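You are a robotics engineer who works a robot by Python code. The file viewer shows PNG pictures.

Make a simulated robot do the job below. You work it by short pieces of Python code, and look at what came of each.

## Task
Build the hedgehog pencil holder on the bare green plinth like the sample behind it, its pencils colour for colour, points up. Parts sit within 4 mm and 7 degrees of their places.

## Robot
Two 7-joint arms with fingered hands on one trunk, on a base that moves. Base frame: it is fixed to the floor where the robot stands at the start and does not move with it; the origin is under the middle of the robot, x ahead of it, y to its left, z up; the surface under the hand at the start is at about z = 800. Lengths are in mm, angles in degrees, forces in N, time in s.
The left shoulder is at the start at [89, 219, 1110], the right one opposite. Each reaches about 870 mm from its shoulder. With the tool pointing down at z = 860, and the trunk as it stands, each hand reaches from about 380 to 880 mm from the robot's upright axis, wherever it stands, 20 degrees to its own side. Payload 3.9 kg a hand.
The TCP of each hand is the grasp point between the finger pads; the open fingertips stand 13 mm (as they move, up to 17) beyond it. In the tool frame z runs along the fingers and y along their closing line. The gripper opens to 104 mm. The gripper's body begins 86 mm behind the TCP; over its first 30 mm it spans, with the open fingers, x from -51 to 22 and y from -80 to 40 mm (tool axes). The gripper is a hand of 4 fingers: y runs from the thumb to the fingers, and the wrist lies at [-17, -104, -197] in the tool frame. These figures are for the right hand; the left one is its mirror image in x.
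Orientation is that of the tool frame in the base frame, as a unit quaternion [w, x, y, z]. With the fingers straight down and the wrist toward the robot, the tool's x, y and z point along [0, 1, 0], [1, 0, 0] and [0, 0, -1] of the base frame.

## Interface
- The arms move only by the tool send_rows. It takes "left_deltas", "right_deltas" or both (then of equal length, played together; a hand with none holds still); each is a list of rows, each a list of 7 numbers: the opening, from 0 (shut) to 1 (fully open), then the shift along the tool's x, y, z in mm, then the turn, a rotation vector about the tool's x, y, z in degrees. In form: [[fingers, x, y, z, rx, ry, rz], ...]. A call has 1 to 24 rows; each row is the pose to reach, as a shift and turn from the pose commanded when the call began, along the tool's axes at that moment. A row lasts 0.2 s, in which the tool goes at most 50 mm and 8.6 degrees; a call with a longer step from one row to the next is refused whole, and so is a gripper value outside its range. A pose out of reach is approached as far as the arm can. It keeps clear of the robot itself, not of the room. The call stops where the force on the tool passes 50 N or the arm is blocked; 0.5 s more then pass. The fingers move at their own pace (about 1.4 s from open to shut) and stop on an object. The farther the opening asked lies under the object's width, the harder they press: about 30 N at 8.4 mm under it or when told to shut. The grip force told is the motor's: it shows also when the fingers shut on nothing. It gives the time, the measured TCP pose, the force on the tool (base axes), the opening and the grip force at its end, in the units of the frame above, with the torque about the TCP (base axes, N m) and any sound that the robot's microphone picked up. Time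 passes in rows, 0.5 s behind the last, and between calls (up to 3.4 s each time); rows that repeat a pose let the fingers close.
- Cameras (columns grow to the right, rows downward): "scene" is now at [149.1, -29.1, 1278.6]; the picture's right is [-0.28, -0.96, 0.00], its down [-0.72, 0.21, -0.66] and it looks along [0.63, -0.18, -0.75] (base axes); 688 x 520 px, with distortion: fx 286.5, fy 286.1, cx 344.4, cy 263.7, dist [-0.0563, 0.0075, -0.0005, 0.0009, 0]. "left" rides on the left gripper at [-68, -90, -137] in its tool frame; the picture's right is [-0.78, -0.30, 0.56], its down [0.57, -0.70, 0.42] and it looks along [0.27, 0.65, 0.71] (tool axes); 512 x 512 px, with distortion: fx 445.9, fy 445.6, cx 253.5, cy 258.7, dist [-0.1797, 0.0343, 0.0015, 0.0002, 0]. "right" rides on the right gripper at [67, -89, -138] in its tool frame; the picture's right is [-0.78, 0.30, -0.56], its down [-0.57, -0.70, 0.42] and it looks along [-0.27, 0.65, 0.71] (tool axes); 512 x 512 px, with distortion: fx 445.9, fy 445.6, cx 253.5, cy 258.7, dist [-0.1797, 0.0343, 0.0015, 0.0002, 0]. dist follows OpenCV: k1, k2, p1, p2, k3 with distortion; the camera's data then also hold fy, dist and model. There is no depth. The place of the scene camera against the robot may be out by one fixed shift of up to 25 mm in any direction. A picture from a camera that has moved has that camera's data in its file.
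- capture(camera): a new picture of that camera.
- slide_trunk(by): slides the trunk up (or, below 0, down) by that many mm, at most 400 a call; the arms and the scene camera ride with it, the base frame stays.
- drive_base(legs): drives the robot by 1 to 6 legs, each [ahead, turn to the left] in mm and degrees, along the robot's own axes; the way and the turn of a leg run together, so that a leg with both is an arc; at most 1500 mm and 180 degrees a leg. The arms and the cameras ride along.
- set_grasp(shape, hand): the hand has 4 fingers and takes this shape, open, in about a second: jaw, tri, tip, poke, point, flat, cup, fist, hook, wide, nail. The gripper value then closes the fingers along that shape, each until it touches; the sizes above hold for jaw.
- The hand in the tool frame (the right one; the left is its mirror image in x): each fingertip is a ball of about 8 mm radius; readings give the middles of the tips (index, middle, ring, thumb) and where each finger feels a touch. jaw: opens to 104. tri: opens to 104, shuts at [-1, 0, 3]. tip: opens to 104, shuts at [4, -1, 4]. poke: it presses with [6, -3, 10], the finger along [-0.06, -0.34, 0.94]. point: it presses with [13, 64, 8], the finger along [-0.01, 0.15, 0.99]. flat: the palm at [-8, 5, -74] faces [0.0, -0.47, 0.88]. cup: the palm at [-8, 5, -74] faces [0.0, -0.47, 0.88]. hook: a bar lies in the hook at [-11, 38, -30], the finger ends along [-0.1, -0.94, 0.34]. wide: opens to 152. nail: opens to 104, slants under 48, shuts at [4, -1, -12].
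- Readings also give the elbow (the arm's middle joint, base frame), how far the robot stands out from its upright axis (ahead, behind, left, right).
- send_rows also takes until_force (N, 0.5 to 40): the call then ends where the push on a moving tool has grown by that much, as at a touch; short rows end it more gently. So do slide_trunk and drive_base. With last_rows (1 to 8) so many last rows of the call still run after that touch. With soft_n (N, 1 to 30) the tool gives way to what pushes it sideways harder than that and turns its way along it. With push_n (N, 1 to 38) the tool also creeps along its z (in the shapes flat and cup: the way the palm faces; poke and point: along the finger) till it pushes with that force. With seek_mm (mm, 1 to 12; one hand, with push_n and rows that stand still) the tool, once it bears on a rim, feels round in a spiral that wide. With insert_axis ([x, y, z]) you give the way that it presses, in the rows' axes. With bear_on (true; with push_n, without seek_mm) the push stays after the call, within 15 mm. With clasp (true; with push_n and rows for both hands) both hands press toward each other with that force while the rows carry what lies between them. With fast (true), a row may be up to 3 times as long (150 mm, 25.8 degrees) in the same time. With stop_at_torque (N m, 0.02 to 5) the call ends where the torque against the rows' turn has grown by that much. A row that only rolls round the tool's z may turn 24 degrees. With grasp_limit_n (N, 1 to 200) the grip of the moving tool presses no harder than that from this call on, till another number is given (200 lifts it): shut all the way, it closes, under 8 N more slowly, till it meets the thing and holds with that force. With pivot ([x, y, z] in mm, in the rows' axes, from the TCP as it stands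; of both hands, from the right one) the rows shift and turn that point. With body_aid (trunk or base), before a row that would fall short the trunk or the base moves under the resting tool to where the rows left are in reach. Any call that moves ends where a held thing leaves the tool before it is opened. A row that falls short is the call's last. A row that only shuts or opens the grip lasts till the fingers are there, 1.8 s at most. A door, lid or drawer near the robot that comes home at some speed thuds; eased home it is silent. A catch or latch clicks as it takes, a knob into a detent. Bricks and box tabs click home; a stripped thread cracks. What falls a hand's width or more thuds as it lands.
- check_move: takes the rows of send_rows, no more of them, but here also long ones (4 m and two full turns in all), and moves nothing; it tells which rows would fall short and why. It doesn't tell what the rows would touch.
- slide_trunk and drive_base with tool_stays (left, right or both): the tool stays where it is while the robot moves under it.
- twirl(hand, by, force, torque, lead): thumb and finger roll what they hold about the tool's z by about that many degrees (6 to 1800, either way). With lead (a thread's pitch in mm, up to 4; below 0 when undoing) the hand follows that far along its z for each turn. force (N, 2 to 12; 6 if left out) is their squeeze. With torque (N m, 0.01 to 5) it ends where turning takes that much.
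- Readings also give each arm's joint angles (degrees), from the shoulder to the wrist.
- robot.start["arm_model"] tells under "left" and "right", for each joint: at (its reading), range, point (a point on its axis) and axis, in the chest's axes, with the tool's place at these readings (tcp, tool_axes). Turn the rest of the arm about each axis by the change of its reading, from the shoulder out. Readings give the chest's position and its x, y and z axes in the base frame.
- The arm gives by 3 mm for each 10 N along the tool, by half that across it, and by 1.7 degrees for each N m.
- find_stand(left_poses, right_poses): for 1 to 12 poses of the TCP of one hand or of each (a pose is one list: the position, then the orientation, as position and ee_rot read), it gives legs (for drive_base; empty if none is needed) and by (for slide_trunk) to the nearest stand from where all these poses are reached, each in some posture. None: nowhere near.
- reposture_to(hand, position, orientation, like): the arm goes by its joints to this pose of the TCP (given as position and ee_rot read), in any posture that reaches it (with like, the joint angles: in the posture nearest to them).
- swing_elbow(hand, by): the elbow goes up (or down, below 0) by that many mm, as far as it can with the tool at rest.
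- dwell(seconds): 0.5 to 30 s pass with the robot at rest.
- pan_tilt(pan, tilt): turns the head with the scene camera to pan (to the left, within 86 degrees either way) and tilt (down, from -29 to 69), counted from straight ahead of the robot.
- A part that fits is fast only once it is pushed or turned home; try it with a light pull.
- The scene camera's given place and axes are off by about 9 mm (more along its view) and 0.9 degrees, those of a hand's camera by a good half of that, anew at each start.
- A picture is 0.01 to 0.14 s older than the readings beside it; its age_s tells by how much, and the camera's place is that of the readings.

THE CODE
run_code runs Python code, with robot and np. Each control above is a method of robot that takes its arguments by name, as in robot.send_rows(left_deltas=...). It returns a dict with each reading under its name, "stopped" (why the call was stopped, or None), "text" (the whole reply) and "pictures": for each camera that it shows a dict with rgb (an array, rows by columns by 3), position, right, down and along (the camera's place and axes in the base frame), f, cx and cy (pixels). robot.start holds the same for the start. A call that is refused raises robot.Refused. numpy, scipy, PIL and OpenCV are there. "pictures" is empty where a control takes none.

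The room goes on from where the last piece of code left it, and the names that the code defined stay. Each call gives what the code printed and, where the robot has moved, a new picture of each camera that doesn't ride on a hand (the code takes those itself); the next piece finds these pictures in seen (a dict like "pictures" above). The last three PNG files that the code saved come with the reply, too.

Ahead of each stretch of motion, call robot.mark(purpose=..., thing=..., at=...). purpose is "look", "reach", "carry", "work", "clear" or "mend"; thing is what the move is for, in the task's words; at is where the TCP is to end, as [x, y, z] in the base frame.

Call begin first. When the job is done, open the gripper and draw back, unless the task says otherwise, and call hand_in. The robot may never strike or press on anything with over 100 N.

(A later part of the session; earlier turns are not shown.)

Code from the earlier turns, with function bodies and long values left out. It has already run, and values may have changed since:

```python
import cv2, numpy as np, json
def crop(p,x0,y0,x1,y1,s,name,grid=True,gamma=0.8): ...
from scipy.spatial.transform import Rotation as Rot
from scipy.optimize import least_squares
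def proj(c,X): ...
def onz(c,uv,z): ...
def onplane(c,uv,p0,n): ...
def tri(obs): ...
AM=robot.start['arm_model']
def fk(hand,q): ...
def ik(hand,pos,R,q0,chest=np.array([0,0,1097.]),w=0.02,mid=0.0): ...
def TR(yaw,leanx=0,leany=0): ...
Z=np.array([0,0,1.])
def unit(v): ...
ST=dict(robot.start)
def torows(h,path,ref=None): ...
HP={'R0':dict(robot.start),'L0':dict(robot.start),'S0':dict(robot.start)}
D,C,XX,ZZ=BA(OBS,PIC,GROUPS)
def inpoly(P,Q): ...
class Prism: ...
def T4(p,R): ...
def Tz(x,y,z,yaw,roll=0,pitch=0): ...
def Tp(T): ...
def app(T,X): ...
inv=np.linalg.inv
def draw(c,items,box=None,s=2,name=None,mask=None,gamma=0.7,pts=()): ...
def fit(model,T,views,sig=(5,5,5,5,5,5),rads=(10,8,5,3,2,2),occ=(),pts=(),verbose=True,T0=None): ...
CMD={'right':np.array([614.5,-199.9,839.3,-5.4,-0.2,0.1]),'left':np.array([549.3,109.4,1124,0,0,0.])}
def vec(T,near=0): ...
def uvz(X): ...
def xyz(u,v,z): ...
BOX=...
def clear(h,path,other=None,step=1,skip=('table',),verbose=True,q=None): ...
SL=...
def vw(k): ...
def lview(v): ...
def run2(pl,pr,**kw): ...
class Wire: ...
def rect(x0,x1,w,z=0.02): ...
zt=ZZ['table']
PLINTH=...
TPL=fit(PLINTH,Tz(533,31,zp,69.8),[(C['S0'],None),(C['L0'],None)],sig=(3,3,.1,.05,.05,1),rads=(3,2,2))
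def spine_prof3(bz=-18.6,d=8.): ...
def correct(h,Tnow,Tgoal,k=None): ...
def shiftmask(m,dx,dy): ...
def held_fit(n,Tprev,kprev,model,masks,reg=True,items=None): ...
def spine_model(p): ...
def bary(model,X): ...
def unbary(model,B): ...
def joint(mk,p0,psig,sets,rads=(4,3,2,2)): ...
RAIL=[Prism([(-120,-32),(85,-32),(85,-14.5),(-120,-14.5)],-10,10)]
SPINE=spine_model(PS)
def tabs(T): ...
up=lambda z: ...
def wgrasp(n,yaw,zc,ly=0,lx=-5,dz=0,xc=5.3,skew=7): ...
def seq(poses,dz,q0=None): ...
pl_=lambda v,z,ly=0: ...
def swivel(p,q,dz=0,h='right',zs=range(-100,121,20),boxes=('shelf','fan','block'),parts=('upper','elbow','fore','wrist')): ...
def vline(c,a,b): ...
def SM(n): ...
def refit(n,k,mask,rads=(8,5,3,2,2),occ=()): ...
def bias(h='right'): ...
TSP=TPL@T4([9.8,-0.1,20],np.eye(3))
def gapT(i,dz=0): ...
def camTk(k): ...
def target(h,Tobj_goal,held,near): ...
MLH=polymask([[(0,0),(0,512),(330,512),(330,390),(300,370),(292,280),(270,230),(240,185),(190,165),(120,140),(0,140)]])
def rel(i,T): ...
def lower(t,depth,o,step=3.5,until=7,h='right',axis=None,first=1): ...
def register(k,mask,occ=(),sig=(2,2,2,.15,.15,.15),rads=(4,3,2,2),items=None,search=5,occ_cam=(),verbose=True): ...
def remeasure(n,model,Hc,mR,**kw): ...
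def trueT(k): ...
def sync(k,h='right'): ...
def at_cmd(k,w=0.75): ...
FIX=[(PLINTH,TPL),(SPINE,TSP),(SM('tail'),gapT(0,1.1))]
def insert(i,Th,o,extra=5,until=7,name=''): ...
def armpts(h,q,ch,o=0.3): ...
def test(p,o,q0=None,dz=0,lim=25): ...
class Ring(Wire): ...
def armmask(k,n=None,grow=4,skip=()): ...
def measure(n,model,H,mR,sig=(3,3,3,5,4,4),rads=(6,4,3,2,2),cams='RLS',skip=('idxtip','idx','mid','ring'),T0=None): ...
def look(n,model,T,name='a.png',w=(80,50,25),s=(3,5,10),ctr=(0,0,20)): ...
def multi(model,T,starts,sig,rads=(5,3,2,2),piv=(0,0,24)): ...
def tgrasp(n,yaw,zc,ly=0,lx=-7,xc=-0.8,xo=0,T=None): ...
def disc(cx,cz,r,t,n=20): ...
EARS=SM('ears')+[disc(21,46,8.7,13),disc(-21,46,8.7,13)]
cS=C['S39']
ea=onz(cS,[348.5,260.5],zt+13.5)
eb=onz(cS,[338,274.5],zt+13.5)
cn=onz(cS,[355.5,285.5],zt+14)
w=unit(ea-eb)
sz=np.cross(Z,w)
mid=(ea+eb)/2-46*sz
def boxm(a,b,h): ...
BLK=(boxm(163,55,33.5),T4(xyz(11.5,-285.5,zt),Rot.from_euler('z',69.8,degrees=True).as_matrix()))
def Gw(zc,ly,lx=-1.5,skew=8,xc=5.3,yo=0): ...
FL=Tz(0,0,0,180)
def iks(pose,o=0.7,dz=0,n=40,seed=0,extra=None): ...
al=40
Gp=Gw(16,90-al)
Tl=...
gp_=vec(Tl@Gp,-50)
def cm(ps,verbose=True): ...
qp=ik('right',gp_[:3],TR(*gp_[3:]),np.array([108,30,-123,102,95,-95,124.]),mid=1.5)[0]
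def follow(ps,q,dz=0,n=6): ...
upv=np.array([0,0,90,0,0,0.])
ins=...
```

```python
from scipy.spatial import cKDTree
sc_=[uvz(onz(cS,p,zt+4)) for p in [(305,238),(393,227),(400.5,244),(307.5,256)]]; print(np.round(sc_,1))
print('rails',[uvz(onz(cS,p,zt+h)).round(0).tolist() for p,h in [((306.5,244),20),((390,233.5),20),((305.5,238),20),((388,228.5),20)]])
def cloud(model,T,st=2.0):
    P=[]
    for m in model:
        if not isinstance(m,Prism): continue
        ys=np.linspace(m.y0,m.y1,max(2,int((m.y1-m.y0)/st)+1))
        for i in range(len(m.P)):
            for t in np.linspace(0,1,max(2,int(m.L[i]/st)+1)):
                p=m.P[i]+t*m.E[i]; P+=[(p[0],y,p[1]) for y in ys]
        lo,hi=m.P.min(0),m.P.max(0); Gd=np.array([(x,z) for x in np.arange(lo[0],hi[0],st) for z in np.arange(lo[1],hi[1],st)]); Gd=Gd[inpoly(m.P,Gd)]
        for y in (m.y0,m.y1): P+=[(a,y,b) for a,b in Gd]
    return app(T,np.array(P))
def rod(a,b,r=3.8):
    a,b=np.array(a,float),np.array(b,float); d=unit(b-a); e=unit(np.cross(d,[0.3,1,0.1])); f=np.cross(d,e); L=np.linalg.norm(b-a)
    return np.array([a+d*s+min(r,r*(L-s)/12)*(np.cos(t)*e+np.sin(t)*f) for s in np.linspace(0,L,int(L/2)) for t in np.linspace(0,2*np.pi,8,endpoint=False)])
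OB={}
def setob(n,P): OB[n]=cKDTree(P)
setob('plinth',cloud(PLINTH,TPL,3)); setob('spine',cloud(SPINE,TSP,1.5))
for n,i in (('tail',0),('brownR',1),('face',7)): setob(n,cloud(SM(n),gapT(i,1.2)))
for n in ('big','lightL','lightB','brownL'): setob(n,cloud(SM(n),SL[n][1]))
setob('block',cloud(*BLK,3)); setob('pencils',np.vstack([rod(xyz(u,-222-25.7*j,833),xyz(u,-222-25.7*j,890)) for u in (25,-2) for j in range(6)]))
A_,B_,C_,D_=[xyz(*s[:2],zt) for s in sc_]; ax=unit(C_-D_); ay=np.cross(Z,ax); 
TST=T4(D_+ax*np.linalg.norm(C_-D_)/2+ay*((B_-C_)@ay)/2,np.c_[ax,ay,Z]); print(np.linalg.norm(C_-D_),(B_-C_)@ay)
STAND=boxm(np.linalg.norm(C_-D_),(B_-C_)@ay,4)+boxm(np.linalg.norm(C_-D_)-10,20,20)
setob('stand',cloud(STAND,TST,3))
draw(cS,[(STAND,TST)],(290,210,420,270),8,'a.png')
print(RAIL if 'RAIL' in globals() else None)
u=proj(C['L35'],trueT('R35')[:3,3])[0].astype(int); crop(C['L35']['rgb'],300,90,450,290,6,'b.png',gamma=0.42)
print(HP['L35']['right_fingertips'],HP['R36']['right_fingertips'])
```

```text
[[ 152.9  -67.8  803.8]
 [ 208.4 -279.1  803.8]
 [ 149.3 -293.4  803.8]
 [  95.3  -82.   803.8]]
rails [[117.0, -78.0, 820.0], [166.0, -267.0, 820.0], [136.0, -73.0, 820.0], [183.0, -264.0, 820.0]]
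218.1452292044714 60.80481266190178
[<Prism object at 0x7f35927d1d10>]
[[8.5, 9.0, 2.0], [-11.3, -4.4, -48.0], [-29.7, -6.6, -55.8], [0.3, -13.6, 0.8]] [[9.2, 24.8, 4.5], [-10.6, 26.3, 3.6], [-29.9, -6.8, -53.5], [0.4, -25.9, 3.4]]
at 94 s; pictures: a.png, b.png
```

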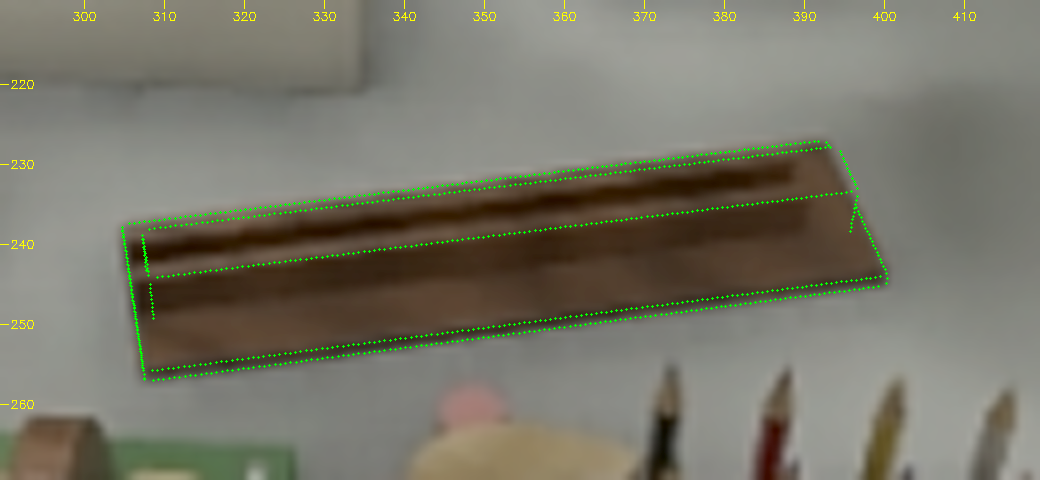

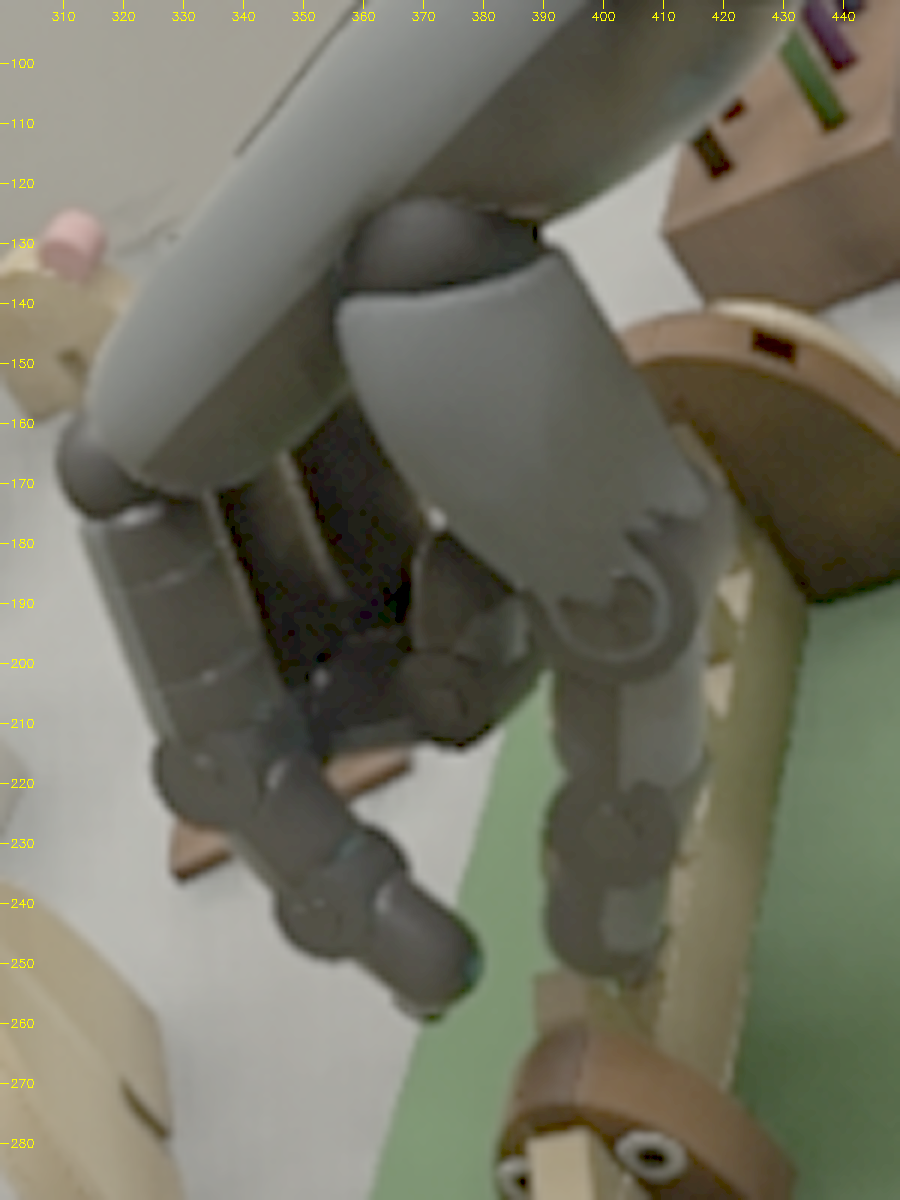

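```python
def intool(k,kr,px,x):
    Tt=trueT(kr); return app(inv(Tt),onplane(C[k],px,app(Tt,[x,0,0]),Tt[:3,0])).round(1).tolist()
for nm,px,x in [('idx MCP',(317,167),12),('idx PIP',(333,218),11),('idx DIP',(354,241),9.5),('idx tip',(371,250),8.5),('idx end',(374,259),8.5),('mid PIP',(347,206),-11),('mid DIP',(375,205),-11),('mid DIP bottom',(375,214),-11),('mid tip',(382,193),-11),('th MCP',(402,192),0),('th IP',(402,229),0),('th tip',(401,245),0),('th end',(401,253),0),('th base',(373,133),5)]:
    print(nm,intool('L35','R35',px,x))
ims=[]
for k in ['L21','L22','L23','L24','L27','L28','L29','L30','L32','L33','L34']:
    kr='R'+k[1:]
    if kr in C: print(k,HP[k]['right_shape'],HP[k]['right_opening'],np.round(vec(trueT(kr),-20)).tolist(),HP[k]['right_fingertips'])
```

```text
idx MCP [12.0, 29.8, -77.3]
idx PIP [11.0, 33.6, -30.3]
idx DIP [9.5, 21.6, -6.5]
idx tip [8.5, 8.2, 3.2]
idx end [8.5, 8.2, 12.1]
mid PIP [-11.0, 32.5, -31.0]
mid DIP [-11.0, 3.9, -29.2]
mid DIP bottom [-11.0, 6.7, -21.0]
mid tip [-11.0, -6.5, -39.2]
th MCP [-0.0, -31.4, -42.2]
th IP [-0.0, -21.6, -10.7]
th tip [-0.0, -16.2, 3.8]
th end [-0.0, -13.9, 11.4]
th base [5.0, -26.2, -92.7]
L21 tip 47.0 [498.0, -72.0, 880.0, -30.0, -4.0, 1.0] [[8.1, 29.1, 4.5], [-10.0, -1.8, -57.3], [-30.3, -5.1, -64.2], [-0.3, -34.9, 3.3]]
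L22 tip 46.8 [497.0, -71.0, 862.0, -28.0, -3.0, -1.0] [[8.1, 29.1, 4.5], [-10.0, -1.8, -57.3], [-30.3, -5.1, -64.2], [-0.3, -34.9, 3.3]]
L23 tip 46.7 [497.0, -70.0, 841.0, -28.0, -3.0, -0.0] [[9.1, 27.6, 3.9], [-10.0, -1.8, -57.3], [-30.3, -5.1, -64.2], [-1.3, -34.7, 2.8]]
L24 tip 91.0 [569.0, -357.0, 888.0, -45.0, 1.0, 17.0] [[12.7, 52.2, 4.0], [-11.0, -2.4, -46.2], [-29.5, -6.6, -54.0], [-1.1, -54.3, 2.8]]
L27 tip 68.3 [503.0, -46.0, 890.0, -29.0, 1.0, 17.0] [[9.7, 40.6, 4.3], [-10.3, -2.9, -57.7], [-29.8, -4.3, -64.7], [-1.5, -42.2, 3.1]]
L28 tip 68.0 [505.0, -45.0, 842.0, -29.0, 0.0, 16.0] [[9.7, 40.6, 4.3], [-10.3, -2.9, -57.7], [-29.8, -4.3, -64.7], [0.2, -43.4, 2.6]]
L29 tip 46.0 [500.0, -339.0, 870.0, -132.0, -16.0, -12.0] [[9.9, 30.1, 3.5], [-11.6, -3.1, -45.2], [-29.8, -6.3, -53.7], [-0.2, -32.2, 3.6]]
L30 tip 47.0 [492.0, -355.0, 822.0, -132.0, -15.0, -12.0] [[9.9, 30.1, 3.5], [-11.6, -3.1, -45.2], [-29.8, -6.3, -53.7], [-0.2, -32.2, 3.6]]
L32 tip 29.1 [555.0, 97.0, 884.0, -33.0, -18.0, -12.0] [[7.8, 19.5, 3.2], [-10.5, -2.4, -56.3], [-29.8, -3.8, -63.8], [0.0, -21.4, 1.8]]
L33 tip 28.7 [555.0, 92.0, 886.0, -30.0, -8.0, 4.0] [[8.3, 18.0, 3.3], [-11.1, -3.2, -53.1], [-30.1, -6.6, -61.3], [1.6, -19.4, 1.9]]
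L34 tip 16.3 [550.0, 89.0, 875.0, -29.0, -6.0, 18.0] [[8.5, 9.0, 2.0], [-11.3, -4.4, -48.0], [-29.7, -6.6, -55.8], [0.3, -13.6, 0.8]]
at 94 s; pictures: none, as the robot has not moved
```

```python
def handcaps(shape,w):
    "capsules in the tool frame; w: opening in mm"
    y=w/2+7; k=33+(y-9)*0.55; j=21.6+(y-9)*0.83
    cp=[('idx',(12,30,-77),(11,k,-30),10.5),('idx',(11,k,-30),(10,j,-7),9),('idxtip',(10,j,-7),(8.5+(y-9)*.07,y,4),7.5),
        ('thumb',(3,-28,-90),(0,-31-(y-14)*.5,-43),15),('thumb',(0,-31-(y-14)*.5,-43),(0,-22-(y-14)*.85,-11),10),('thumbtip',(0,-22-(y-14)*.85,-11),(0,-y-1,3),8.5),
        ('ring',(-36,27,-78),(-32,29,-39),10),('ring',(-32,29,-39),(-30.5,2,-37.5),9.5),('ring',(-30.5,2,-37.5),(-30,-6,-54),8),
        ('palm',(-30,-50,-110),(-30,18,-82),21),('palm',(2,-50,-110),(4,20,-84),21),('flange',(-17,-104,-197),(-17,-55,-132),40),('cam',(67,-89,-138),(72,-100,-150),21),('cam',(60,-95,-145),(0,-80,-160),10)]
    if shape=='tip': cp+=[('mid',(-11,30,-78),(-11,32.5,-31),10),('mid',(-11,32.5,-31),(-11,4,-29.5),9.5),('mid',(-11,4,-29.5),(-11,-4,-46),8)]
    else: cp+=[('mid',(-11,30,-78),(-11,k,-31),10),('mid',(-11,k,-31),(-11,j,-7),9),('midtip',(-11,j,-7),(-11,y,4),7.5)]
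    P=[];R=[];N=[]
    for n,a,b,r in cp:
        a,b=np.array(a,float),np.array(b,float)
        for s in np.linspace(0,1,max(2,int(np.linalg.norm(b-a)/4))): P.append(a+s*(b-a));R.append(r);N.append(n)
    return np.array(P),np.array(R),np.array(N)
def poseT(p): return T4(p[:3],TR(*p[3:6]))
def hclr(Ts,shape,w,skip=(),lim=12,extra=None,parts_skip=()):
    "least distances of the hand (and extra points, tool frame) to everything"
    P,R,N=handcaps(shape,w); out={}
    if extra is not None: P=np.vstack([P,extra]); R=np.r_[R,np.zeros(len(extra))]; N=np.r_[N,['held']*len(extra)]
    for T in (Ts if isinstance(Ts,list) else [Ts]):
        W=app(T,P); Q=uvz(W); ds={n:t.query(W,distance_upper_bound=80)[0]-R for n,t in OB.items() if n not in skip}
        ds['table']=W[:,2]-zt-R
        for b in ('wall','shelf','sbox','shog','spen'): ds[b]=np.linalg.norm(np.maximum(0,np.maximum(np.array(BOX[b][0])-Q,Q-np.array(BOX[b][1]))),axis=1)-R
        for n,d in ds.items():
            if n in skip or d.min()>lim: continue
            for nm in set(N[d<lim]):
                if nm in parts_skip: continue
                key=n+':'+str(nm); out[key]=min(out.get(key,99),round(float(d[N==nm].min()),1))
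    return out
ZC=18
for al in (35,40,45): print(al,hclr([up(z)@Tl@Gw(ZC,90-al,yo=-1.5*np.sign(-Tl[2,1])) for z in (0,10,20,40,60)],'tip',70,lim=20))
Gp=Gw(ZC,50); ec=cloud(EARS,np.eye(4),5); res=[]
for u_ in range(50,330,10):
    for v_ in range(-380,120,15):
        for yw in range(-70,61,15):
            Ts=Tz(*xyz(u_,v_,zt),yw)
            if min(t.query(Ts[:3,3]+[0,0,5])[0] for t in OB.values())<20: continue
            o=hclr(Ts@Gp,'tip',70,skip=('table',),lim=15,extra=app(inv(Gp),ec[::6])); m=min(o.values()) if o else 15
            if m>5: res.append((m,u_,v_,yw))
print(len(res)); 
from collections import defaultdict
by=defaultdict(list)
for m,u_,v_,yw in res: by[yw].append((m,u_,v_))
for yw in sorted(by): print(yw,sorted(by[yw],key=lambda a:-a[0]+0.02*np.hypot(a[1]-40,a[2]+100))[:6])
```

```text
35 {'plinth:thumb': 18.0, 'spine:cam': 6.4, 'spine:thumb': 12.0, 'tail:thumb': 15.5, 'brownR:flange': 15.8, 'brownR:palm': 14.8, 'block:mid': 14.7, 'pencils:ring': 19.4, 'table:idxtip': 1.3, 'table:thumbtip': -1.4, 'table:thumb': 8.3, 'table:idx': 9.9}
40 {'plinth:thumb': 14.7, 'spine:cam': 7.1, 'spine:thumb': 10.0, 'tail:palm': 19.0, 'tail:thumb': 11.8, 'brownR:flange': 8.8, 'brownR:palm': 8.3, 'block:mid': 17.2, 'table:idxtip': 1.3, 'table:thumbtip': -1.4, 'table:thumb': 7.5, 'table:idx': 9.5}
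45 {'plinth:cam': 18.5, 'plinth:thumb': 11.2, 'spine:flange': 17.8, 'spine:cam': 9.8, 'spine:thumb': 8.5, 'tail:flange': 18.6, 'tail:palm': 15.1, 'tail:thumb': 8.3, 'brownR:flange': 2.9, 'brownR:palm': 2.7, 'block:mid': 19.8, 'table:idxtip': 1.3, 'table:thumbtip': -1.4, 'table:thumb': 6.7, 'table:idx': 9.0}
74
-70 [(14.8, 250, -275), (15, 260, -290), (15, 260, -305), (15, 270, -305), (15, 260, -320), (15, 280, -305)]
-55 [(15, 270, -305), (13.5, 260, -305), (11.2, 250, -275), (11.5, 260, -290), (11.7, 280, -305), (9.3, 250, -260)]
-40 [(10.7, 230, -155), (9.6, 230, -170), (7.3, 240, -155), (7.0, 230, -185), (5.7, 220, -155), (6.0, 240, -245)]
-25 [(12.4, 240, -155), (9.3, 230, -155), (6.9, 250, -155), (6.3, 230, -170), (5.5, 220, -155)]
-10 [(7.3, 230, -155), (6.2, 230, -170), (5.4, 220, -155)]
5 [(5.5, 220, -170)]
at 94 s; pictures: none, as the robot has not moved
```

```python
Gp=Gw(ZC,51); gp_=vec(Tl@Gp,-50); ins=vec(gapT(6,11)@Gw(20,6),-20)
for u_,v_,yw in [(255,-285,-70),(265,-300,-55),(232,-160,-40),(238,-158,-25),(75,-175,15)]:
    Ts=Tz(*xyz(u_,v_,zt),yw); s_=vec(Ts@Gp,yw); s2=vec(Ts@Gw(20,6),yw)
    print(u_,v_,yw,s_, hclr(Ts@Gp,'tip',70,lim=12,extra=app(inv(Gp),ec[::6]))); q=follow([gp_,gp_+upv,s_+upv,s_],qp); _=clear('right',[np.r_[s_,.7]],q=q); q=follow([s_,s2],q); _=clear('right',[np.r_[s2,.7]],q=q)
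    cm([gp_+upv,gp_,gp_+upv,s_+upv,s_,s2,s2+upv,ins+upv,ins])
```

```text
255 -285 -70 [ 667.4 -325.   815.6  -82.6    8.3   50.5] {'table:held': 0.0, 'table:idxtip': 10.3, 'table:thumbtip': 9.4, 'table:ring': 3.0}
    worst 0.0 [ 12.  27. -15. 100. -15. -66. 123.] elb [ 159. -342.  847.] wrist [ 487. -273.  936.]
right ik err 0.0 q [ 11.1  22.2 -12.4 100.  -16.7 -66.1 119.1] elbow [ 159.4 -323.6  835.6] {'wall': (63, 'idxtip', 0), 'shelf': (58, 'palmR', 0), 'block': (-37, 'fore', 0)}
    worst 0.0 [  39.   12.   -6.   73.  -21. -101.   84.] elb [ 285. -253.  895.] wrist [ 609. -228. 1015.]
right ik err 0.0 q [  38.8    8.7   -2.6   73.1  -25.6 -100.7   81.6] elbow [ 286.3 -240.2  891.1] {'wall': (61, 'idx', 0), 'shog': (42, 'cam', 0), 'spen': (69, 'cam', 0), 'block': (-16, 'elbow', 0)}
    every row is in reach
265 -300 -55 [ 672.1 -343.9  815.6  -67.6    8.3   50.5] {'table:held': 0.0, 'table:idxtip': 10.3, 'table:thumbtip': 9.4, 'table:ring': 3.0}
    worst 0.0 [ 10.  44. -18. 101.   6. -52. 118.] elb [ 147. -413.  890.] wrist [ 484. -340.  936.]
right ik err 0.0 q [  9.3  39.4 -14.7 101.5   5.  -53.2 112.9] elbow [ 146.5 -398.9  874.7] {'wall': (45, 'idxtip', 0), 'shelf': (24, 'flange', 0), 'block': (-34, 'fore', 0)}
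    worst 0.0 [ 39.  43. -34.  86.  18. -94.  94.] elb [ 269. -386.  951.] wrist [ 590. -266. 1015.]
right ik err 0.0 q [ 39.7  45.8 -36.9  87.6  21.1 -94.2  96. ] elbow [ 270.4 -394.6  957.5] {'wall': (41, 'idx', 0), 'shelf': (21, 'elbow', 0), 'shog': (64, 'cam', 0), 'block': (33, 'fore', 0)}
    every row is in reach
232 -160 -40 [ 690.3 -202.4  815.6  -52.6    8.3   50.5] {'lightB:idx': 11.8, 'stand:palm': 11.0, 'table:held': 0.0, 'table:idxtip': 10.3, 'table:thumbtip': 9.4, 'table:ring': 3.0}
    worst 0.0 [ 19.  39. -30. 100.   7. -51. 113.] elb [ 192. -386.  887.] wrist [ 508. -247.  936.]
right ik err 0.0 q [ 18.1  35.7 -26.9 100.6   6.9 -51.9 109.7] elbow [ 189.5 -374.7  874.3] {'sbox': (23, 'thumbtip', 0), 'block': (-36, 'fore', 0)}
    worst 0.0 [ 47.  35. -46.  86.  20. -93.  93.] elb [ 305. -341.  956.] wrist [ 591. -148. 1015.]
right ik err 0.0 q [ 48.6  37.6 -48.2  87.1  22.2 -92.4  95.4] elbow [ 308.8 -348.   963.3] {'wall': (67, 'idx', 0), 'shelf': (59, 'elbow', 0), 'sbox': (23, 'thumbtip', 0), 'shog': (35, 'palmL', 0), 'spen': (41, 'cam', 0), 'block': (23, 'elbow', 0)}
    every row is in reach
238 -158 -25 [ 697.8 -203.5  815.6  -37.6    8.3   50.5] {'lightB:idx': 10.3, 'table:held': 0.0, 'table:idxtip': 10.3, 'table:thumbtip': 9.4, 'table:ring': 3.0}
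    worst 0.0 [ 29.  55. -42.  97.  29. -33. 107.] elb [ 214. -437.  956.] wrist [ 533. -294.  936.]
right ik err 0.0 q [ 27.1  53.7 -39.7  97.7  29.5 -34.9 104. ] elbow [ 211.9 -433.6  945.8] {'wall': (58, 'idx', 0), 'shelf': (35, 'fore', 0), 'sbox': (21, 'idxtip', 0), 'block': (-16, 'fore', 0)}
    worst 0.0 [ 54.  48. -58.  91.  33. -78.  89.] elb [ 305. -384. 1007.] wrist [ 588. -177. 1015.]
right ik err 0.0 q [ 54.7  49.3 -60.   91.6  34.2 -77.4  90.5] elbow [ 307.6 -387.6 1011.1] {'wall': (57, 'idx', 0), 'shelf': (27, 'elbow', 0), 'sbox': (21, 'idxtip', 0), 'shog': (35, 'palmL', 0), 'spen': (56, 'cam', 0), 'block': (58, 'fore', 0)}
    every row is in reach
75 -175 15 [ 542.7 -164.1  815.6    2.4    8.3   50.5] {'block:thumbtip': -6.6, 'block:thumb': -6.4, 'pencils:thumbtip': 10.4, 'pencils:thumb': 8.6, 'stand:idxtip': 6.6, 'stand:palm': 9.9, 'stand:ring': -0.9, 'stand:mid': 9.9, 'stand:held': 11.4, 'stand:idx': 4.9, 'table:held': 0.0, 'table:idxtip': 10.3, 'table:thumbtip': 9.4, 'table:ring': 3.0}
    worst 0.0 [ 26.  76. -42. 114. 103. -28.  32.] elb [ 172. -490. 1035.] wrist [ 475. -339.  936.]
right ik err 0.0 q [ 23.9  75.1 -39.1 114.4 101.3 -29.4  33. ] elbow [ 169.3 -490.5 1027. ] {'shelf': (22, 'flange', 0), 'block': (3, 'thumbtip', 0)}
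    worst 0.0 [ 33.  69. -49. 127.  38. -62.  64.] elb [ 203. -472. 1015.] wrist [ 441. -214. 1015.]
right ik err 0.0 q [ 32.1  68.9 -48.2 127.8  37.7 -62.1  64.1] elbow [ 203.5 -472.3 1011.8] {'block': (-9, 'thumb', 0)}
    right hand would fall short: row 6, 7, 8, 9 (row 6: joint 3, 5 at its end (1 is at the shoulder); short by 4.0 mm and 24.0 degrees; another posture of the arm reaches the last pose; with body_aid the robot looks for a place from which the rows are in reach)
at 94 s; pictures: scene
```

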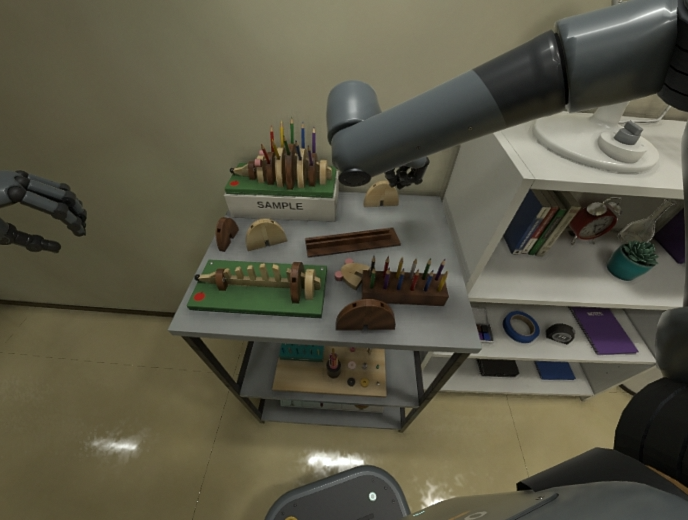

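```python
res=[]
for u_ in (-50,-42,-34,34,42,50):
    for v_ in range(-60,120,15):
        for yw in range(-130,171,15):
            Ts=Tz(*xyz(u_,v_,815),yw); o=hclr(Ts@Gp,'tip',70,skip=(),lim=15,extra=None); 
            d=OB['spine'].query(app(Ts,ec[::6]))[0].min(); o={k:v for k,v in o.items() if not k.startswith('plinth:') or v<0}
            m=min(list(o.values())+[d,15])
            if m>5: res.append((round(m),u_,v_,yw))
by=defaultdict(list)
for m,u_,v_,yw in res: by[yw].append((m,u_,v_))
for yw in sorted(by): print(yw,len(by[yw]),sorted(by[yw],key=lambda a:-a[0]+0.02*np.hypot(a[1]-40,a[2]+100))[:5])
for u_,v_,yw in [(-42,-30,-110),(-42,-30,-85),(-48,20,-65)]:
    s_=vec(Tz(*xyz(u_,v_,815),yw)@Gp,yw); print(s_); iks(s_,n=16)
```

```text
-130 28 [(15, -50, -60), (15, -50, -45), (15, -50, -30), (15, -50, -15), (15, -50, 0)]
-115 30 [(15, -50, -60), (15, -50, -15), (15, -34, 0), (15, -42, 0), (15, -50, 0)]
-100 25 [(15, -50, 0), (15, -34, 15), (15, -42, 15), (15, -50, 15), (15, -42, 30)]
-85 21 [(15, -50, 15), (15, -50, 30), (15, -50, 45), (15, -50, 60), (15, -50, 75)]
-70 6 [(12, -50, 15), (12, -50, 30), (12, -50, 45), (12, -50, 60), (12, -50, 75)]
35 1 [(5, 50, 0)]
65 1 [(8, 50, -60)]
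[ 477.3   20.7  830.8 -122.6    8.3   50.5]
     [ 114.   -1. -118.   72.  -80.   98.   41.] elb [ 337.  -75. 1181.] wrist [373. 177. 951.]
     [ 115.    0. -114.   95.  103.  -98. -118.] elb [ 337.  -79. 1192.] wrist [373. 177. 951.]
[476.6  18.4 830.8 -97.6   8.3  50.5]
     [  1. -15. -46. 114. 110. 104. -54.] elb [  93. -127.  824.] wrist [316. 116. 951.]
     [   3.  -16.  -53.   93.  -66. -104.  147.] elb [ 100. -120.  827.] wrist [316. 116. 951.]
     [ 118.    6. -116.   94.  -97.   89.   39.] elb [ 340. -100. 1216.] wrist [316. 116. 951.]
     [ 120.    7. -119.  116.   82.  -88. -121.] elb [ 338. -105. 1226.] wrist [316. 116. 951.]
[488.5  65.4 830.8 -77.6   8.3  50.5]
     [  3.  -9. -46. 117. 124.  93. -63.] elb [ 103. -154.  817.] wrist [304. 102. 951.]
     [  5. -10. -57.  98. -57. -94. 138.] elb [ 110. -149.  819.] wrist [304. 102. 951.]
     [ 118.    8. -113.   99. -113.   83.   31.] elb [ 343. -109. 1218.] wrist [304. 102. 951.]
     [ 118.   10. -121.  119.   63.  -84. -129.] elb [ 344. -118. 1223.] wrist [304. 102. 951.]
at 94 s; pictures: none, as the robot has not moved
```

```python
def swv(p,q,dz=0,zs=range(-200,301,25),h='right'):
    ch=np.array([0,0,1097.+dz]); q,e,er,pts=ik(h,np.array(p[:3]),TR(*p[3:6]),q,ch,mid=1.5); rg=np.array(AM[h]['range']); out=[]; R=TR(*p[3:6]); z0=pts[3][2]
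    for sg in (-1,1):
        qq=q.copy()
        for d in [z for z in sorted(zs,key=abs) if z*sg>0 or (z==0 and sg==1)]:
            def f(x):
                pp,Rr,P=fk(h,x); return np.r_[pp+ch-p[:3],np.degrees(Rot.from_matrix(Rr.T@R).as_rotvec())*3,0.3*(P[3][2]+ch[2]-z0-d)]
            s=least_squares(f,np.clip(qq,rg[:,0]+.01,rg[:,1]-.01),bounds=(rg[:,0],rg[:,1]),xtol=1e-4,ftol=1e-4); qq=s.x
            if np.linalg.norm(s.fun)>2: break
            P,Rr,Nm=armpts(h,qq,ch,0.5); Q=uvz(P); k=np.isin(Nm,('upper','elbow','fore','wrist'))
            m=[int((np.linalg.norm(np.maximum(0,np.maximum(np.array(BOX[b][0])-Q,Q-np.array(BOX[b][1]))),axis=1)-Rr)[k].min()) for b in ('shelf','fan','block')]
            out.append((int(z0+d),min(m[:2]),m[2],qq[4:].round().astype(int).tolist()))
    print('  dz',dz,'nat',int(z0)); [print('     ',o) for o in sorted(out)[::2]]; return q
for u_,v_,yw in [(232,-160,-38),(238,-158,-25)]:
    s_=vec(Tz(*xyz(u_,v_,zt),yw)@Gp,yw); print(s_)
    for dz in (0,130):
        q=follow([gp_,gp_+upv,s_+upv,s_],qp,dz); swv(s_,q,dz)
for dz in (0,130): print('pick'); swv(gp_,qp,dz); print('insert'); swv(ins,np.array([113.6,27.9,-112.8,112.2,57.5,-70.6,155.7]),dz)
```

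```text
[ 690.5 -202.5  815.6  -50.6    8.3   50.5]
    worst 0.0 [ 20.  41. -31. 100.  10. -49. 113.] elb [ 193. -394.  894.] wrist [ 510. -254.  936.]
  dz 0 nat 883
      (833, 115, -29, [5, -55, 84])
      (883, 85, -33, [10, -50, 109])
      (933, 60, -33, [11, -45, 125])
      (983, 42, -34, [10, -41, 140])
      (1033, 27, -31, [7, -38, 155])
      (1083, 13, -21, [2, -35, 172])
    worst 0.0 [ 14.  24. -25.  80.  -2. -32. 105.] elb [ 171. -322.  972.] wrist [ 510. -254.  936.]
  dz 130 nat 969
      (944, 115, 3, [0, -36, 72])
      (994, 92, -32, [-5, -31, 121])
      (1044, 56, -33, [-10, -29, 148])
      (1094, 28, -22, [-16, -28, 172])
[ 697.8 -203.5  815.6  -37.6    8.3   50.5]
    worst 0.0 [ 29.  55. -42.  97.  29. -33. 107.] elb [ 214. -437.  956.] wrist [ 533. -294.  936.]
  dz 0 nat 947
      (847, 85, -27, [25, -54, 66])
      (897, 55, -22, [30, -43, 87])
      (947, 35, -15, [29, -35, 104])
      (997, 18, -15, [24, -27, 122])
      (1047, 0, -7, [13, -20, 145])
    worst 0.0 [ 22.  38. -39.  77.  21. -22.  96.] elb [ 203. -377. 1017.] wrist [ 533. -294.  936.]
  dz 130 nat 1013
      (963, 85, 19, [26, -38, 53])
      (1013, 61, -2, [22, -22, 94])
      (1063, 24, -10, [0, -13, 136])
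pick
  dz 0 nat 1201
      (1126, 94, 107, [80, -115, 120])
      (1176, 150, 127, [91, -104, 121])
      (1226, 236, 143, [107, -88, 118])
insert
  dz 0 nat 1197
      (997, 103, 67, [31, -104, 114])
      (1047, 90, 105, [41, -99, 122])
      (1097, 98, 138, [49, -92, 128])
      (1147, 130, 175, [57, -85, 133])
      (1197, 179, 200, [65, -76, 138])
      (1247, 236, 219, [73, -65, 142])
      (1297, 313, 223, [86, -47, 146])
pick
  dz 130 nat 1218
      (1118, 111, 103, [56, -115, 115])
      (1168, 144, 122, [71, -106, 120])
      (1218, 206, 138, [88, -94, 122])
insert
  dz 130 nat 1226
      (1026, 159, 121, [7, -94, 106])
      (1076, 125, 131, [21, -91, 117])
      (1126, 128, 157, [31, -87, 127])
      (1176, 159, 187, [41, -81, 135])
      (1226, 207, 207, [50, -73, 142])
      (1276, 251, 220, [59, -63, 150])
      (1326, 312, 216, [71, -47, 158])
at 94 s; pictures: none, as the robot has not moved
```

```python
Tl2=Tl@FL
for al in (20,25,30):
    G2=Gw(ZC,-(90-al),yo=0); Tg=Tl2@G2; print(al,vec(Tg,130),hclr([up(z+1.5)@Tg for z in (0,10,20,40,60)],'tip',70,lim=15))
G2=Gw(ZC,-65); gp2=vec(Tl2@G2,130); out=iks(gp2,n=16)
for u_,v_,yw in [(-48,60,70),(-45,0,70),(-45,60,50)]:
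    Ts=Tz(*xyz(u_,v_,815),yw); s_=vec(Ts@G2,yw); s2=vec(Ts@Gw(20,6),yw); print(s_,hclr([Ts@Gw(ZC,l) for l in (-65,-40,-20,0,6)],'tip',70,lim=12)); iks(s_,n=12); iks(s2,n=12)
    cm([[580,-220,980,-30,-7,5],[540,-180,960,50,-5,10],gp2+upv,gp2,gp2+upv,s_+upv,s_,s2,s2+upv,ins+upv,ins])
```

```text
20 [ 515.5 -159.   807.8  124.9    1.4   20. ] {'plinth:ring': 9.5, 'table:idxtip': 0.9, 'table:thumbtip': -0.9, 'table:thumb': 10.9, 'table:idx': 9.3}
25 [ 515.5 -158.9  807.3  124.5    2.2   25. ] {'plinth:ring': 4.6, 'plinth:mid': 13.2, 'table:idxtip': 0.9, 'table:thumbtip': -0.8, 'table:thumb': 10.5, 'table:idx': 8.8}
30 [ 515.6 -158.9  806.7  124.1    3.1   29.9] {'plinth:ring': -0.2, 'plinth:mid': 9.9, 'table:idxtip': 0.9, 'table:thumbtip': -0.7, 'table:ring': 14.9, 'table:thumb': 10.1, 'table:idx': 8.1, 'shog:flange': 13.6}
     [  80.   42. -102.   52.  -42.   96.   80.] elb [ 359. -325. 1092.] wrist [ 653. -182.  982.]
     [  99.  -15.  133.   48.  -97. -112. -129.] elb [ 346.  -81. 1096.] wrist [ 653. -182.  982.]
     [106. -11. 143.  71.  67. 105.  30.] elb [ 349.  -86. 1134.] wrist [ 653. -182.  982.]
     [ 75.  44. -77.  70. 126. -98. -77.] elb [ 353. -337. 1082.] wrist [ 653. -182.  982.]
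[507.  104.  839.   51.7 -18.  -63.6] {'plinth:idxtip': 10.6, 'plinth:thumbtip': 8.2, 'table:cam': 3.3, 'spine:ring': 4.4, 'face:ring': 9.4}
     [ 25.  15. -69. 106. -41. -64.   5.] elb [ 208. -261.  842.] wrist [305.  59. 923.]
     [ 126.    2. -119.  107. -151.   75. -100.] elb [ 316.  -75. 1240.] wrist [305.  60. 923.]
     [ 66.  39. -70. 108.  67. -52.  23.] elb [ 347. -330. 1035.] wrist [ 496.  -10. 1030.]
     [  43.   18.  -32.   87. -124.   76.  167.] elb [ 300. -267.  914.] wrist [ 496.  -10. 1030.]
    right hand would fall short: row 3, 4, 5, 6, 7, 8 (row 3: joint 6, 7 at its end (1 is at the shoulder); short by 39.0 mm and 153.0 degrees; another posture of the arm reaches the last pose; with body_aid the robot looks for a place from which the rows are in r
[489.1  46.6 839.   51.7 -18.  -63.6] {'plinth:idxtip': 10.6, 'plinth:thumbtip': 8.2, 'table:cam': 3.3, 'spine:ring': -8.8, 'spine:mid': 7.4}
     [ 11.  20. -63. 116. -44. -57.  -3.] elb [ 143. -295.  825.] wrist [287.   2. 923.]
     [ 130.    4. -124.  118. -153.   79.  -91.] elb [ 309.  -78. 1258.] wrist [287.   2. 923.]
     [  37.   26.  -29.   97. -120.   78.  165.] elb [ 276. -315.  905.] wrist [ 478.  -67. 1030.]
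     [ 114.   46. -133.  108.    1.    7.  115.] elb [ 338. -302. 1245.] wrist [ 478.  -67. 1030.]
     [ 133.   25. -140.   99. -135.  -17.  -82.] elb [ 311. -179. 1309.] wrist [ 478.  -67. 1030.]
     [ 53.  46. -59. 117.  65. -58.  17.] elb [ 308. -375.  998.] wrist [ 478.  -67. 1030.]
    right hand would fall short: row 3, 4, 5, 6, 7, 8 (row 3: joint 6, 7 at its end (1 is at the shoulder); short by 39.0 mm and 153.0 degrees; another posture of the arm reaches the last pose; with body_aid the robot looks for a place from which the rows are in r
[509.7 103.2 839.   31.7 -18.  -63.6] {'plinth:idxtip': 10.6, 'plinth:thumbtip': 8.2, 'table:cam': 3.3, 'spine:ring': 1.4, 'face:mid': 6.7, 'spine:mid': 9.5, 'face:ring': 9.5}
     [  48.   11.  -67.  106.  154.   95. -172.] elb [ 303. -219.  911.] wrist [305. 131. 923.]
     [ 25.   0. -68.  92. -50. -81.  10.] elb [ 203. -187.  839.] wrist [305. 131. 923.]
     [ 122.   -3. -115.   92. -133.   83. -108.] elb [ 317.  -56. 1211.] wrist [305. 131. 923.]
     [ 65.  40. -73. 113.  48. -57.  53.] elb [ 344. -332. 1029.] wrist [ 460.    0. 1030.]
     [  91.   42.  -92.   94. -101.   37. -141.] elb [ 365. -307. 1148.] wrist [ 460.    0. 1030.]
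     [  28.   -3.  -16.   99. -159.   88.  172.] elb [ 229. -186.  853.] wrist [ 460.   -0. 1030.]
    right hand would fall short: row 3, 4, 5, 6, 7, 8 (row 3: joint 6, 7 at its end (1 is at the shoulder); short by 39.0 mm and 153.0 degrees; another posture of the arm reaches the last pose; with body_aid the robot looks for a place from which the rows are in r
at 94 s; pictures: scene
```

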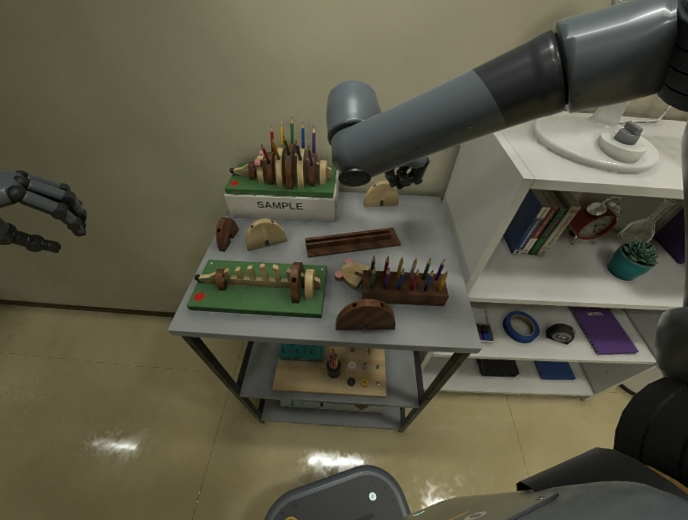

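```python
def jpath(q0,q1,n=25,dz=0,shape='tip',w=70):
    ch=np.array([0,0,1097.+dz]); Ts=[]; best={}
    Pl,Rl,Nl=armpts('left',np.array(ST['left_joint angles']),ch,0.3)
    for s in np.linspace(0,1,n):
        q=(1-s)*np.array(q0)+s*np.array(q1); p,R,_=fk('right',q); Ts.append(T4(p+ch,R)); P,Rr,Nm=armpts('right',q,ch,0.7); Q=uvz(P)
        for b,(lo,hi) in BOX.items():
            d=np.linalg.norm(np.maximum(0,np.maximum(np.array(lo)-Q,Q-np.array(hi))),axis=1)-Rr; j=d.argmin()
            if d[j]<best.get(b,(1e9,))[0]: best[b]=(round(d[j]),Nm[j],round(s,2))
        d=(np.linalg.norm(P[:,None]-Pl[None],axis=2)-Rr[:,None]-Rl[None]).min()
        if d<best.get('left',(1e9,))[0]: best['left']=(round(d),round(s,2))
    print({k:v for k,v in best.items() if v[0]<80}); print([uvz(T[:3,3]).round().astype(int).tolist() for T in Ts[::3]]); return Ts
q0=np.array(ST['right_joint angles'])
for hgt in (110,180):
    pa=gp_+[0,0,hgt,0,0,0]; qa=ik('right',pa[:3],TR(*pa[3:]),np.array([106,29,-122,79,-89,97,-76.]),mid=1.5); print('R1',qa[0].round(),qa[1]); jpath(q0,qa[0])
    pb=gp2+[0,0,hgt,0,0,0]; qb=ik('right',pb[:3],TR(*pb[3:]),np.array([75,44,-77,70,126,-98,-77.]),mid=1.5); print('R2',qb[0].round(),qb[1]); jpath(q0,qb[0])
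```

```text
R1 [ 119.   33. -123.   81.  -82.  104.  -86.] 0.003504193794289077
{'wall': (71, 'idxtip', np.float64(0.12)), 'sbox': (70, 'thumbtip', np.float64(0.08)), 'shog': (29, 'idxtip', np.float64(0.17)), 'spen': (-8, 'idxtip', np.float64(0.21)), 'table': (45, 'idxtip', np.float64(0.83)), 'block': (42, 'thumbtip', np.float64(1.0))}
[[192, -265, 950], [231, -144, 975], [215, -36, 1003], [163, 42, 1011], [95, 82, 991], [30, 73, 944], [-3, 9, 892], [9, -94, 874], [45, -191, 922]]
R2 [  84.   50.  -76.   75.  134. -105.  -70.] 0.005470418672934434
{'shelf': (72, 'elbow', np.float64(1.0)), 'spen': (71, 'cam', np.float64(0.17)), 'table': (75, 'idxtip', np.float64(0.5)), 'block': (17, 'idxtip', np.float64(0.71))}
[[192, -265, 950], [164, -254, 929], [132, -244, 919], [102, -236, 917], [78, -231, 921], [64, -226, 926], [57, -219, 926], [53, -206, 922], [50, -185, 917]]
R1 [ 126.   36. -123.   82.  -80.  108.  -92.] 0.005170170210130617
{'wall': (71, 'idxtip', np.float64(0.17)), 'sbox': (75, 'thumbtip', np.float64(0.08)), 'shog': (34, 'thumbtip', np.float64(0.12)), 'spen': (5, 'idxtip', np.float64(0.21)), 'block': (76, 'idxtip', np.float64(0.92))}
[[192, -265, 950], [232, -142, 984], [216, -34, 1024], [164, 44, 1044], [96, 85, 1033], [33, 76, 993], [3, 12, 945], [16, -91, 935], [45, -191, 992]]
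R2 [  91.   52.  -74.   74.  140. -110.  -67.] 0.007657008735532853
{'spen': (75, 'cam', np.float64(0.17)), 'block': (45, 'idxtip', np.float64(0.62))}
[[192, -265, 950], [165, -254, 938], [133, -243, 935], [102, -234, 941], [78, -228, 953], [63, -222, 967], [55, -216, 977], [52, -204, 983], [50, -185, 987]]
at 94 s; pictures: none, as the robot has not moved
```

```python
def quat(R): x,y,z,w=Rot.from_matrix(R).as_quat(); return [float(w),float(x),float(y),float(z)]
G2=Gw(ZC,-67); gp2=vec(Tl2@G2,130)
pb=gp2+[0,0,165,0,0,0]
def ikz(p,q,zel,dz=0):
    ch=np.array([0,0,1097.+dz]); R=TR(*p[3:6]); rg=np.array(AM['right']['range'])
    def f(x):
        pp,Rr,P=fk('right',x); return np.r_[pp+ch-p[:3],np.degrees(Rot.from_matrix(Rr.T@R).as_rotvec())*3,0.05*(P[3][2]+ch[2]-zel)]
    s=least_squares(f,np.clip(q,rg[:,0]+3,rg[:,1]-3),bounds=(rg[:,0]+2,rg[:,1]-2)); return s.x,np.linalg.norm(s.fun[:6]),fk('right',s.x)[2][3]+ch
for ze in (1080,1120,1160):
    q,e,el=ikz(pb,np.array([84,50,-76,75,134,-105,-70.]),ze); print(q.round(),e,el); _=clear('right',[np.r_[pb,1]],q=q)
Ts=Tz(*xyz(-48,60,815),70); s_=vec(Ts@G2,70); s2=vec(Ts@Gw(20,6),70)
print(robot.find_stand(right_poses=[list(p[:3])+quat(TR(*p[3:6])) for p in (pb,gp2,s_,s2,ins)])['text'][:300])
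q=ikz(pb,np.array([84,50,-76,75,134,-105,-70.]),1140)[0]
seq_=[pb,gp2,gp2+[0,0,110,0,0,0],np.r_[xyz(-30,-60,930),85,-8,-25],s_+[0,0,50,0,0,0],s_,s2,s2+upv,ins+upv,ins]
for a,b in zip(seq_[:-1],seq_[1:]): q=follow([a,b],q,n=8)
```

```text
[  79.   51.  -57.   77.  129. -113.  -62.] 0.24450712027914467 [ 343.4 -360.1 1120.9]
right ik err 0.0 q [  84.4   52.6  -66.4   77.2  134.5 -109.6  -65.1] elbow [ 343.  -360.5 1143.5] {}
[  79.   51.  -58.   77.  129. -113.  -62.] 0.00860393149192645 [ 343.5 -359.9 1121.4]
right ik err 0.0 q [  84.5   52.6  -66.5   77.2  134.6 -109.6  -65.1] elbow [ 343.  -360.5 1143.8] {}
[  88.   53.  -73.   76.  137. -108.  -68.] 2.6077468991974138e-12 [ 341.3 -356.9 1160. ]
right ik err 0.0 q [  89.5   53.5  -74.5   76.6  138.8 -106.9  -68.2] elbow [ 341.7 -357.2 1163.7] {}
legs: [[75.0, 0.0]]
by: 0.0
    worst 0.0 [ 75.  46. -78.  73. 127. -96. -77.] elb [ 350. -344. 1086.] wrist [ 648. -186.  985.]
    worst 0.0 [  85.   52.  -76.   77.  135. -103.  -71.] elb [ 344. -356. 1142.] wrist [ 648. -186. 1095.]
    worst 0.0 [ 50.  67. -50. 138.  65. -48. -12.] elb [ 255. -451. 1053.] wrist [ 411. -139. 1100.]
    worst 0.0 [ 34.  17. -71. 112. -34. -72.   4.] elb [ 250. -265.  868.] wrist [302.  61. 967.]
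    worst 0.0 [ 25.  15. -70. 105. -43. -63.   5.] elb [ 208. -262.  842.] wrist [302.  61. 917.]
    worst 0.0 [ 46.  24. -48. 106.  53. -73.  10.] elb [ 305. -287.  926.] wrist [ 496.  -10. 1030.]
    worst 0.0 [ 67.  38. -57. 110.  73. -65.  22.] elb [ 352. -324. 1045.] wrist [ 496.  -10. 1120.]
    worst 0.0 [ 99.  34. -88. 109.  65. -91. 127.] elb [ 371. -255. 1182.] wrist [ 435.   88. 1131.]
    worst 0.0 [ 95.  30. -97. 107.  58. -84. 134.] elb [ 378. -242. 1151.] wrist [ 435.   88. 1041.]
at 94 s; pictures: scene
```

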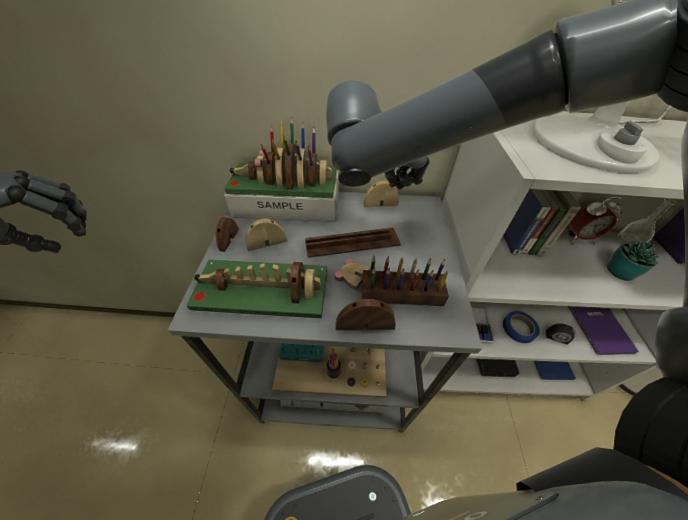

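```python
def fs(p): return robot.find_stand(right_poses=[[float(x) for x in p[:3]]+quat(TR(*p[3:6]))])['text'].replace('\n',' ')[:100]
for n,p in dict(pb=pb,gp2=gp2,s_=s_,s2=s2,ins=ins).items(): print(n,fs(p))
for dzz,yw,ly in [(120,124.7,23),(165,110,15),(150,105,10),(165,90,10)]:
    p=np.r_[gp2[:2],gp2[2]+dzz,yw,2,ly]; print(p,fs(p),ikz(p,np.array([84,50,-76,75,134,-105,-70.]),1100))
```

```text
pb legs: [[75.0, 0.0]] by: 0.0
gp2 legs: [[75.0, 0.0]] by: 0.0
s_ legs: [] by: 0.0
s2 legs: [] by: 0.0
ins legs: [] by: 0.0
[ 515.5 -158.9  927.5  124.7    2.    23. ] legs: [[75.0, 0.0]] by: 0.0 (array([  74.7,   49.4,  -58.5,   78.1,  125.6, -110.1,  -64.7]), np.float64(5.382361760543304e-13), array([ 342.7, -360.9, 1100. ]))
[ 515.5 -158.9  972.5  110.     2.    15. ] legs: [[75.0, 0.0]] by: 0.0 (array([  69.1,   58. ,  -46.3,   89.4,  124.5, -101.6,  -51.9]), np.float64(1.925132202110489e-12), array([ 313.9, -402.9, 1100. ]))
[ 515.5 -158.9  957.5  105.     2.    10. ] legs: [] by: 0.0 (array([ 66.1,  63.2, -46.6,  96.4, 122.9, -92.5, -51.2]), np.float64(2.712977562414002e-13), array([ 294.7, -424.1, 1100. ]))
[ 515.5 -158.9  972.5   90.     2.    10. ] legs: [] by: 0.0 (array([ 62.3,  67.6, -41.9, 102.3, 120.3, -85.6, -37.2]), np.float64(4.036098085930718e-12), array([ 275. , -442.1, 1100. ]))
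at 94 s; pictures: scene
```

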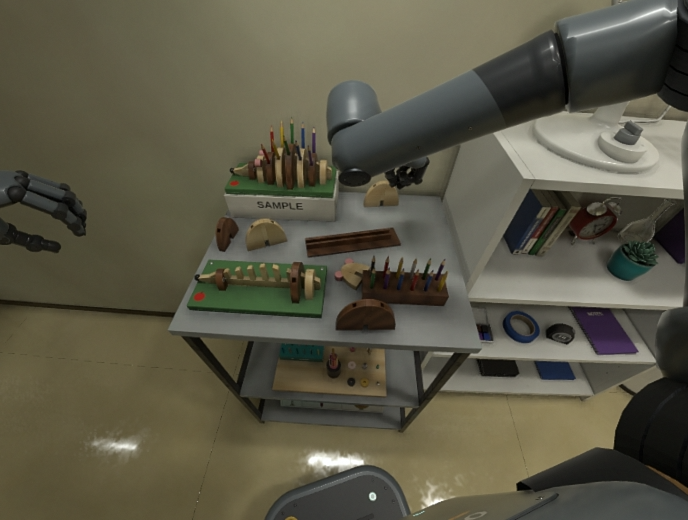

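```python
for al in (23,18,12,5):
    p=vec(Tl2@Gw(ZC,-(90-al)),130)
    print(al,[ (dz,fs(p-[0,0,dz,0,0,0])[6:26],fs(p-[0,0,dz-100,0,0,0])[6:26]) for dz in (0,60,130)])
for al in (23,15):
  for dz in (0,60,130):
    s_=vec(Ts@Gw(ZC,-(90-al)),70); print(al,dz,fs(s_-[0,0,dz,0,0,0]),hclr(Ts@Gw(ZC,-(90-al)),'tip',70,lim=15))
```

```text
23 [(0, '[[75.0, 0.0]] by: 0.', '[[75.0, 0.0]] by: 0.'), (60, '[[75.0, 0.0]] by: -1', '[[75.0, 0.0]] by: 0.'), (130, '[[75.0, 0.0]] by: -1', '[[75.0, 0.0]] by: 0.')]
18 [(0, '[[75.0, 0.0]] by: 0.', '[[75.0, 0.0]] by: 0.'), (60, '[[75.0, 0.0]] by: 0.', '[[75.0, 0.0]] by: 0.'), (130, '[[75.0, 0.0]] by: -1', '[[75.0, 0.0]] by: 0.')]
12 [(0, '[[75.0, 0.0]] by: 0.', '[[75.0, 0.0]] by: 0.'), (60, '[[75.0, 0.0]] by: 0.', '[[75.0, 0.0]] by: 0.'), (130, '[[75.0, 0.0]] by: -1', '[[75.0, 0.0]] by: 0.')]
5 [(0, '[] by: -100.0', '[] by: 0.0'), (60, '[[75.0, 0.0]] by: 0.', '[] by: -100.0'), (130, '[[75.0, 0.0]] by: 0.', '[[75.0, 0.0]] by: 0.')]
23 0 legs: [] by: 0.0 {'plinth:idxtip': 10.9, 'plinth:thumbtip': 8.4, 'plinth:thumb': 12.0, 'table:cam': -2.6}
23 60 legs: [] by: 0.0 {'plinth:idxtip': 10.9, 'plinth:thumbtip': 8.4, 'plinth:thumb': 12.0, 'table:cam': -2.6}
23 130 legs: [] by: 0.0 {'plinth:idxtip': 10.9, 'plinth:thumbtip': 8.4, 'plinth:thumb': 12.0, 'table:cam': -2.6}
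15 0 legs: [] by: 0.0 {'plinth:idxtip': 10.9, 'plinth:thumbtip': 8.5, 'plinth:thumb': 10.3, 'plinth:idx': 14.1, 'table:cam': -26.1}
15 60 legs: [] by: 0.0 {'plinth:idxtip': 10.9, 'plinth:thumbtip': 8.5, 'plinth:thumb': 10.3, 'plinth:idx': 14.1, 'table:cam': -26.1}
15 130 legs: [] by: 0.0 {'plinth:idxtip': 10.9, 'plinth:thumbtip': 8.5, 'plinth:thumb': 10.3, 'plinth:idx': 14.1, 'table:cam': -26.1}
at 94 s; pictures: scene
```

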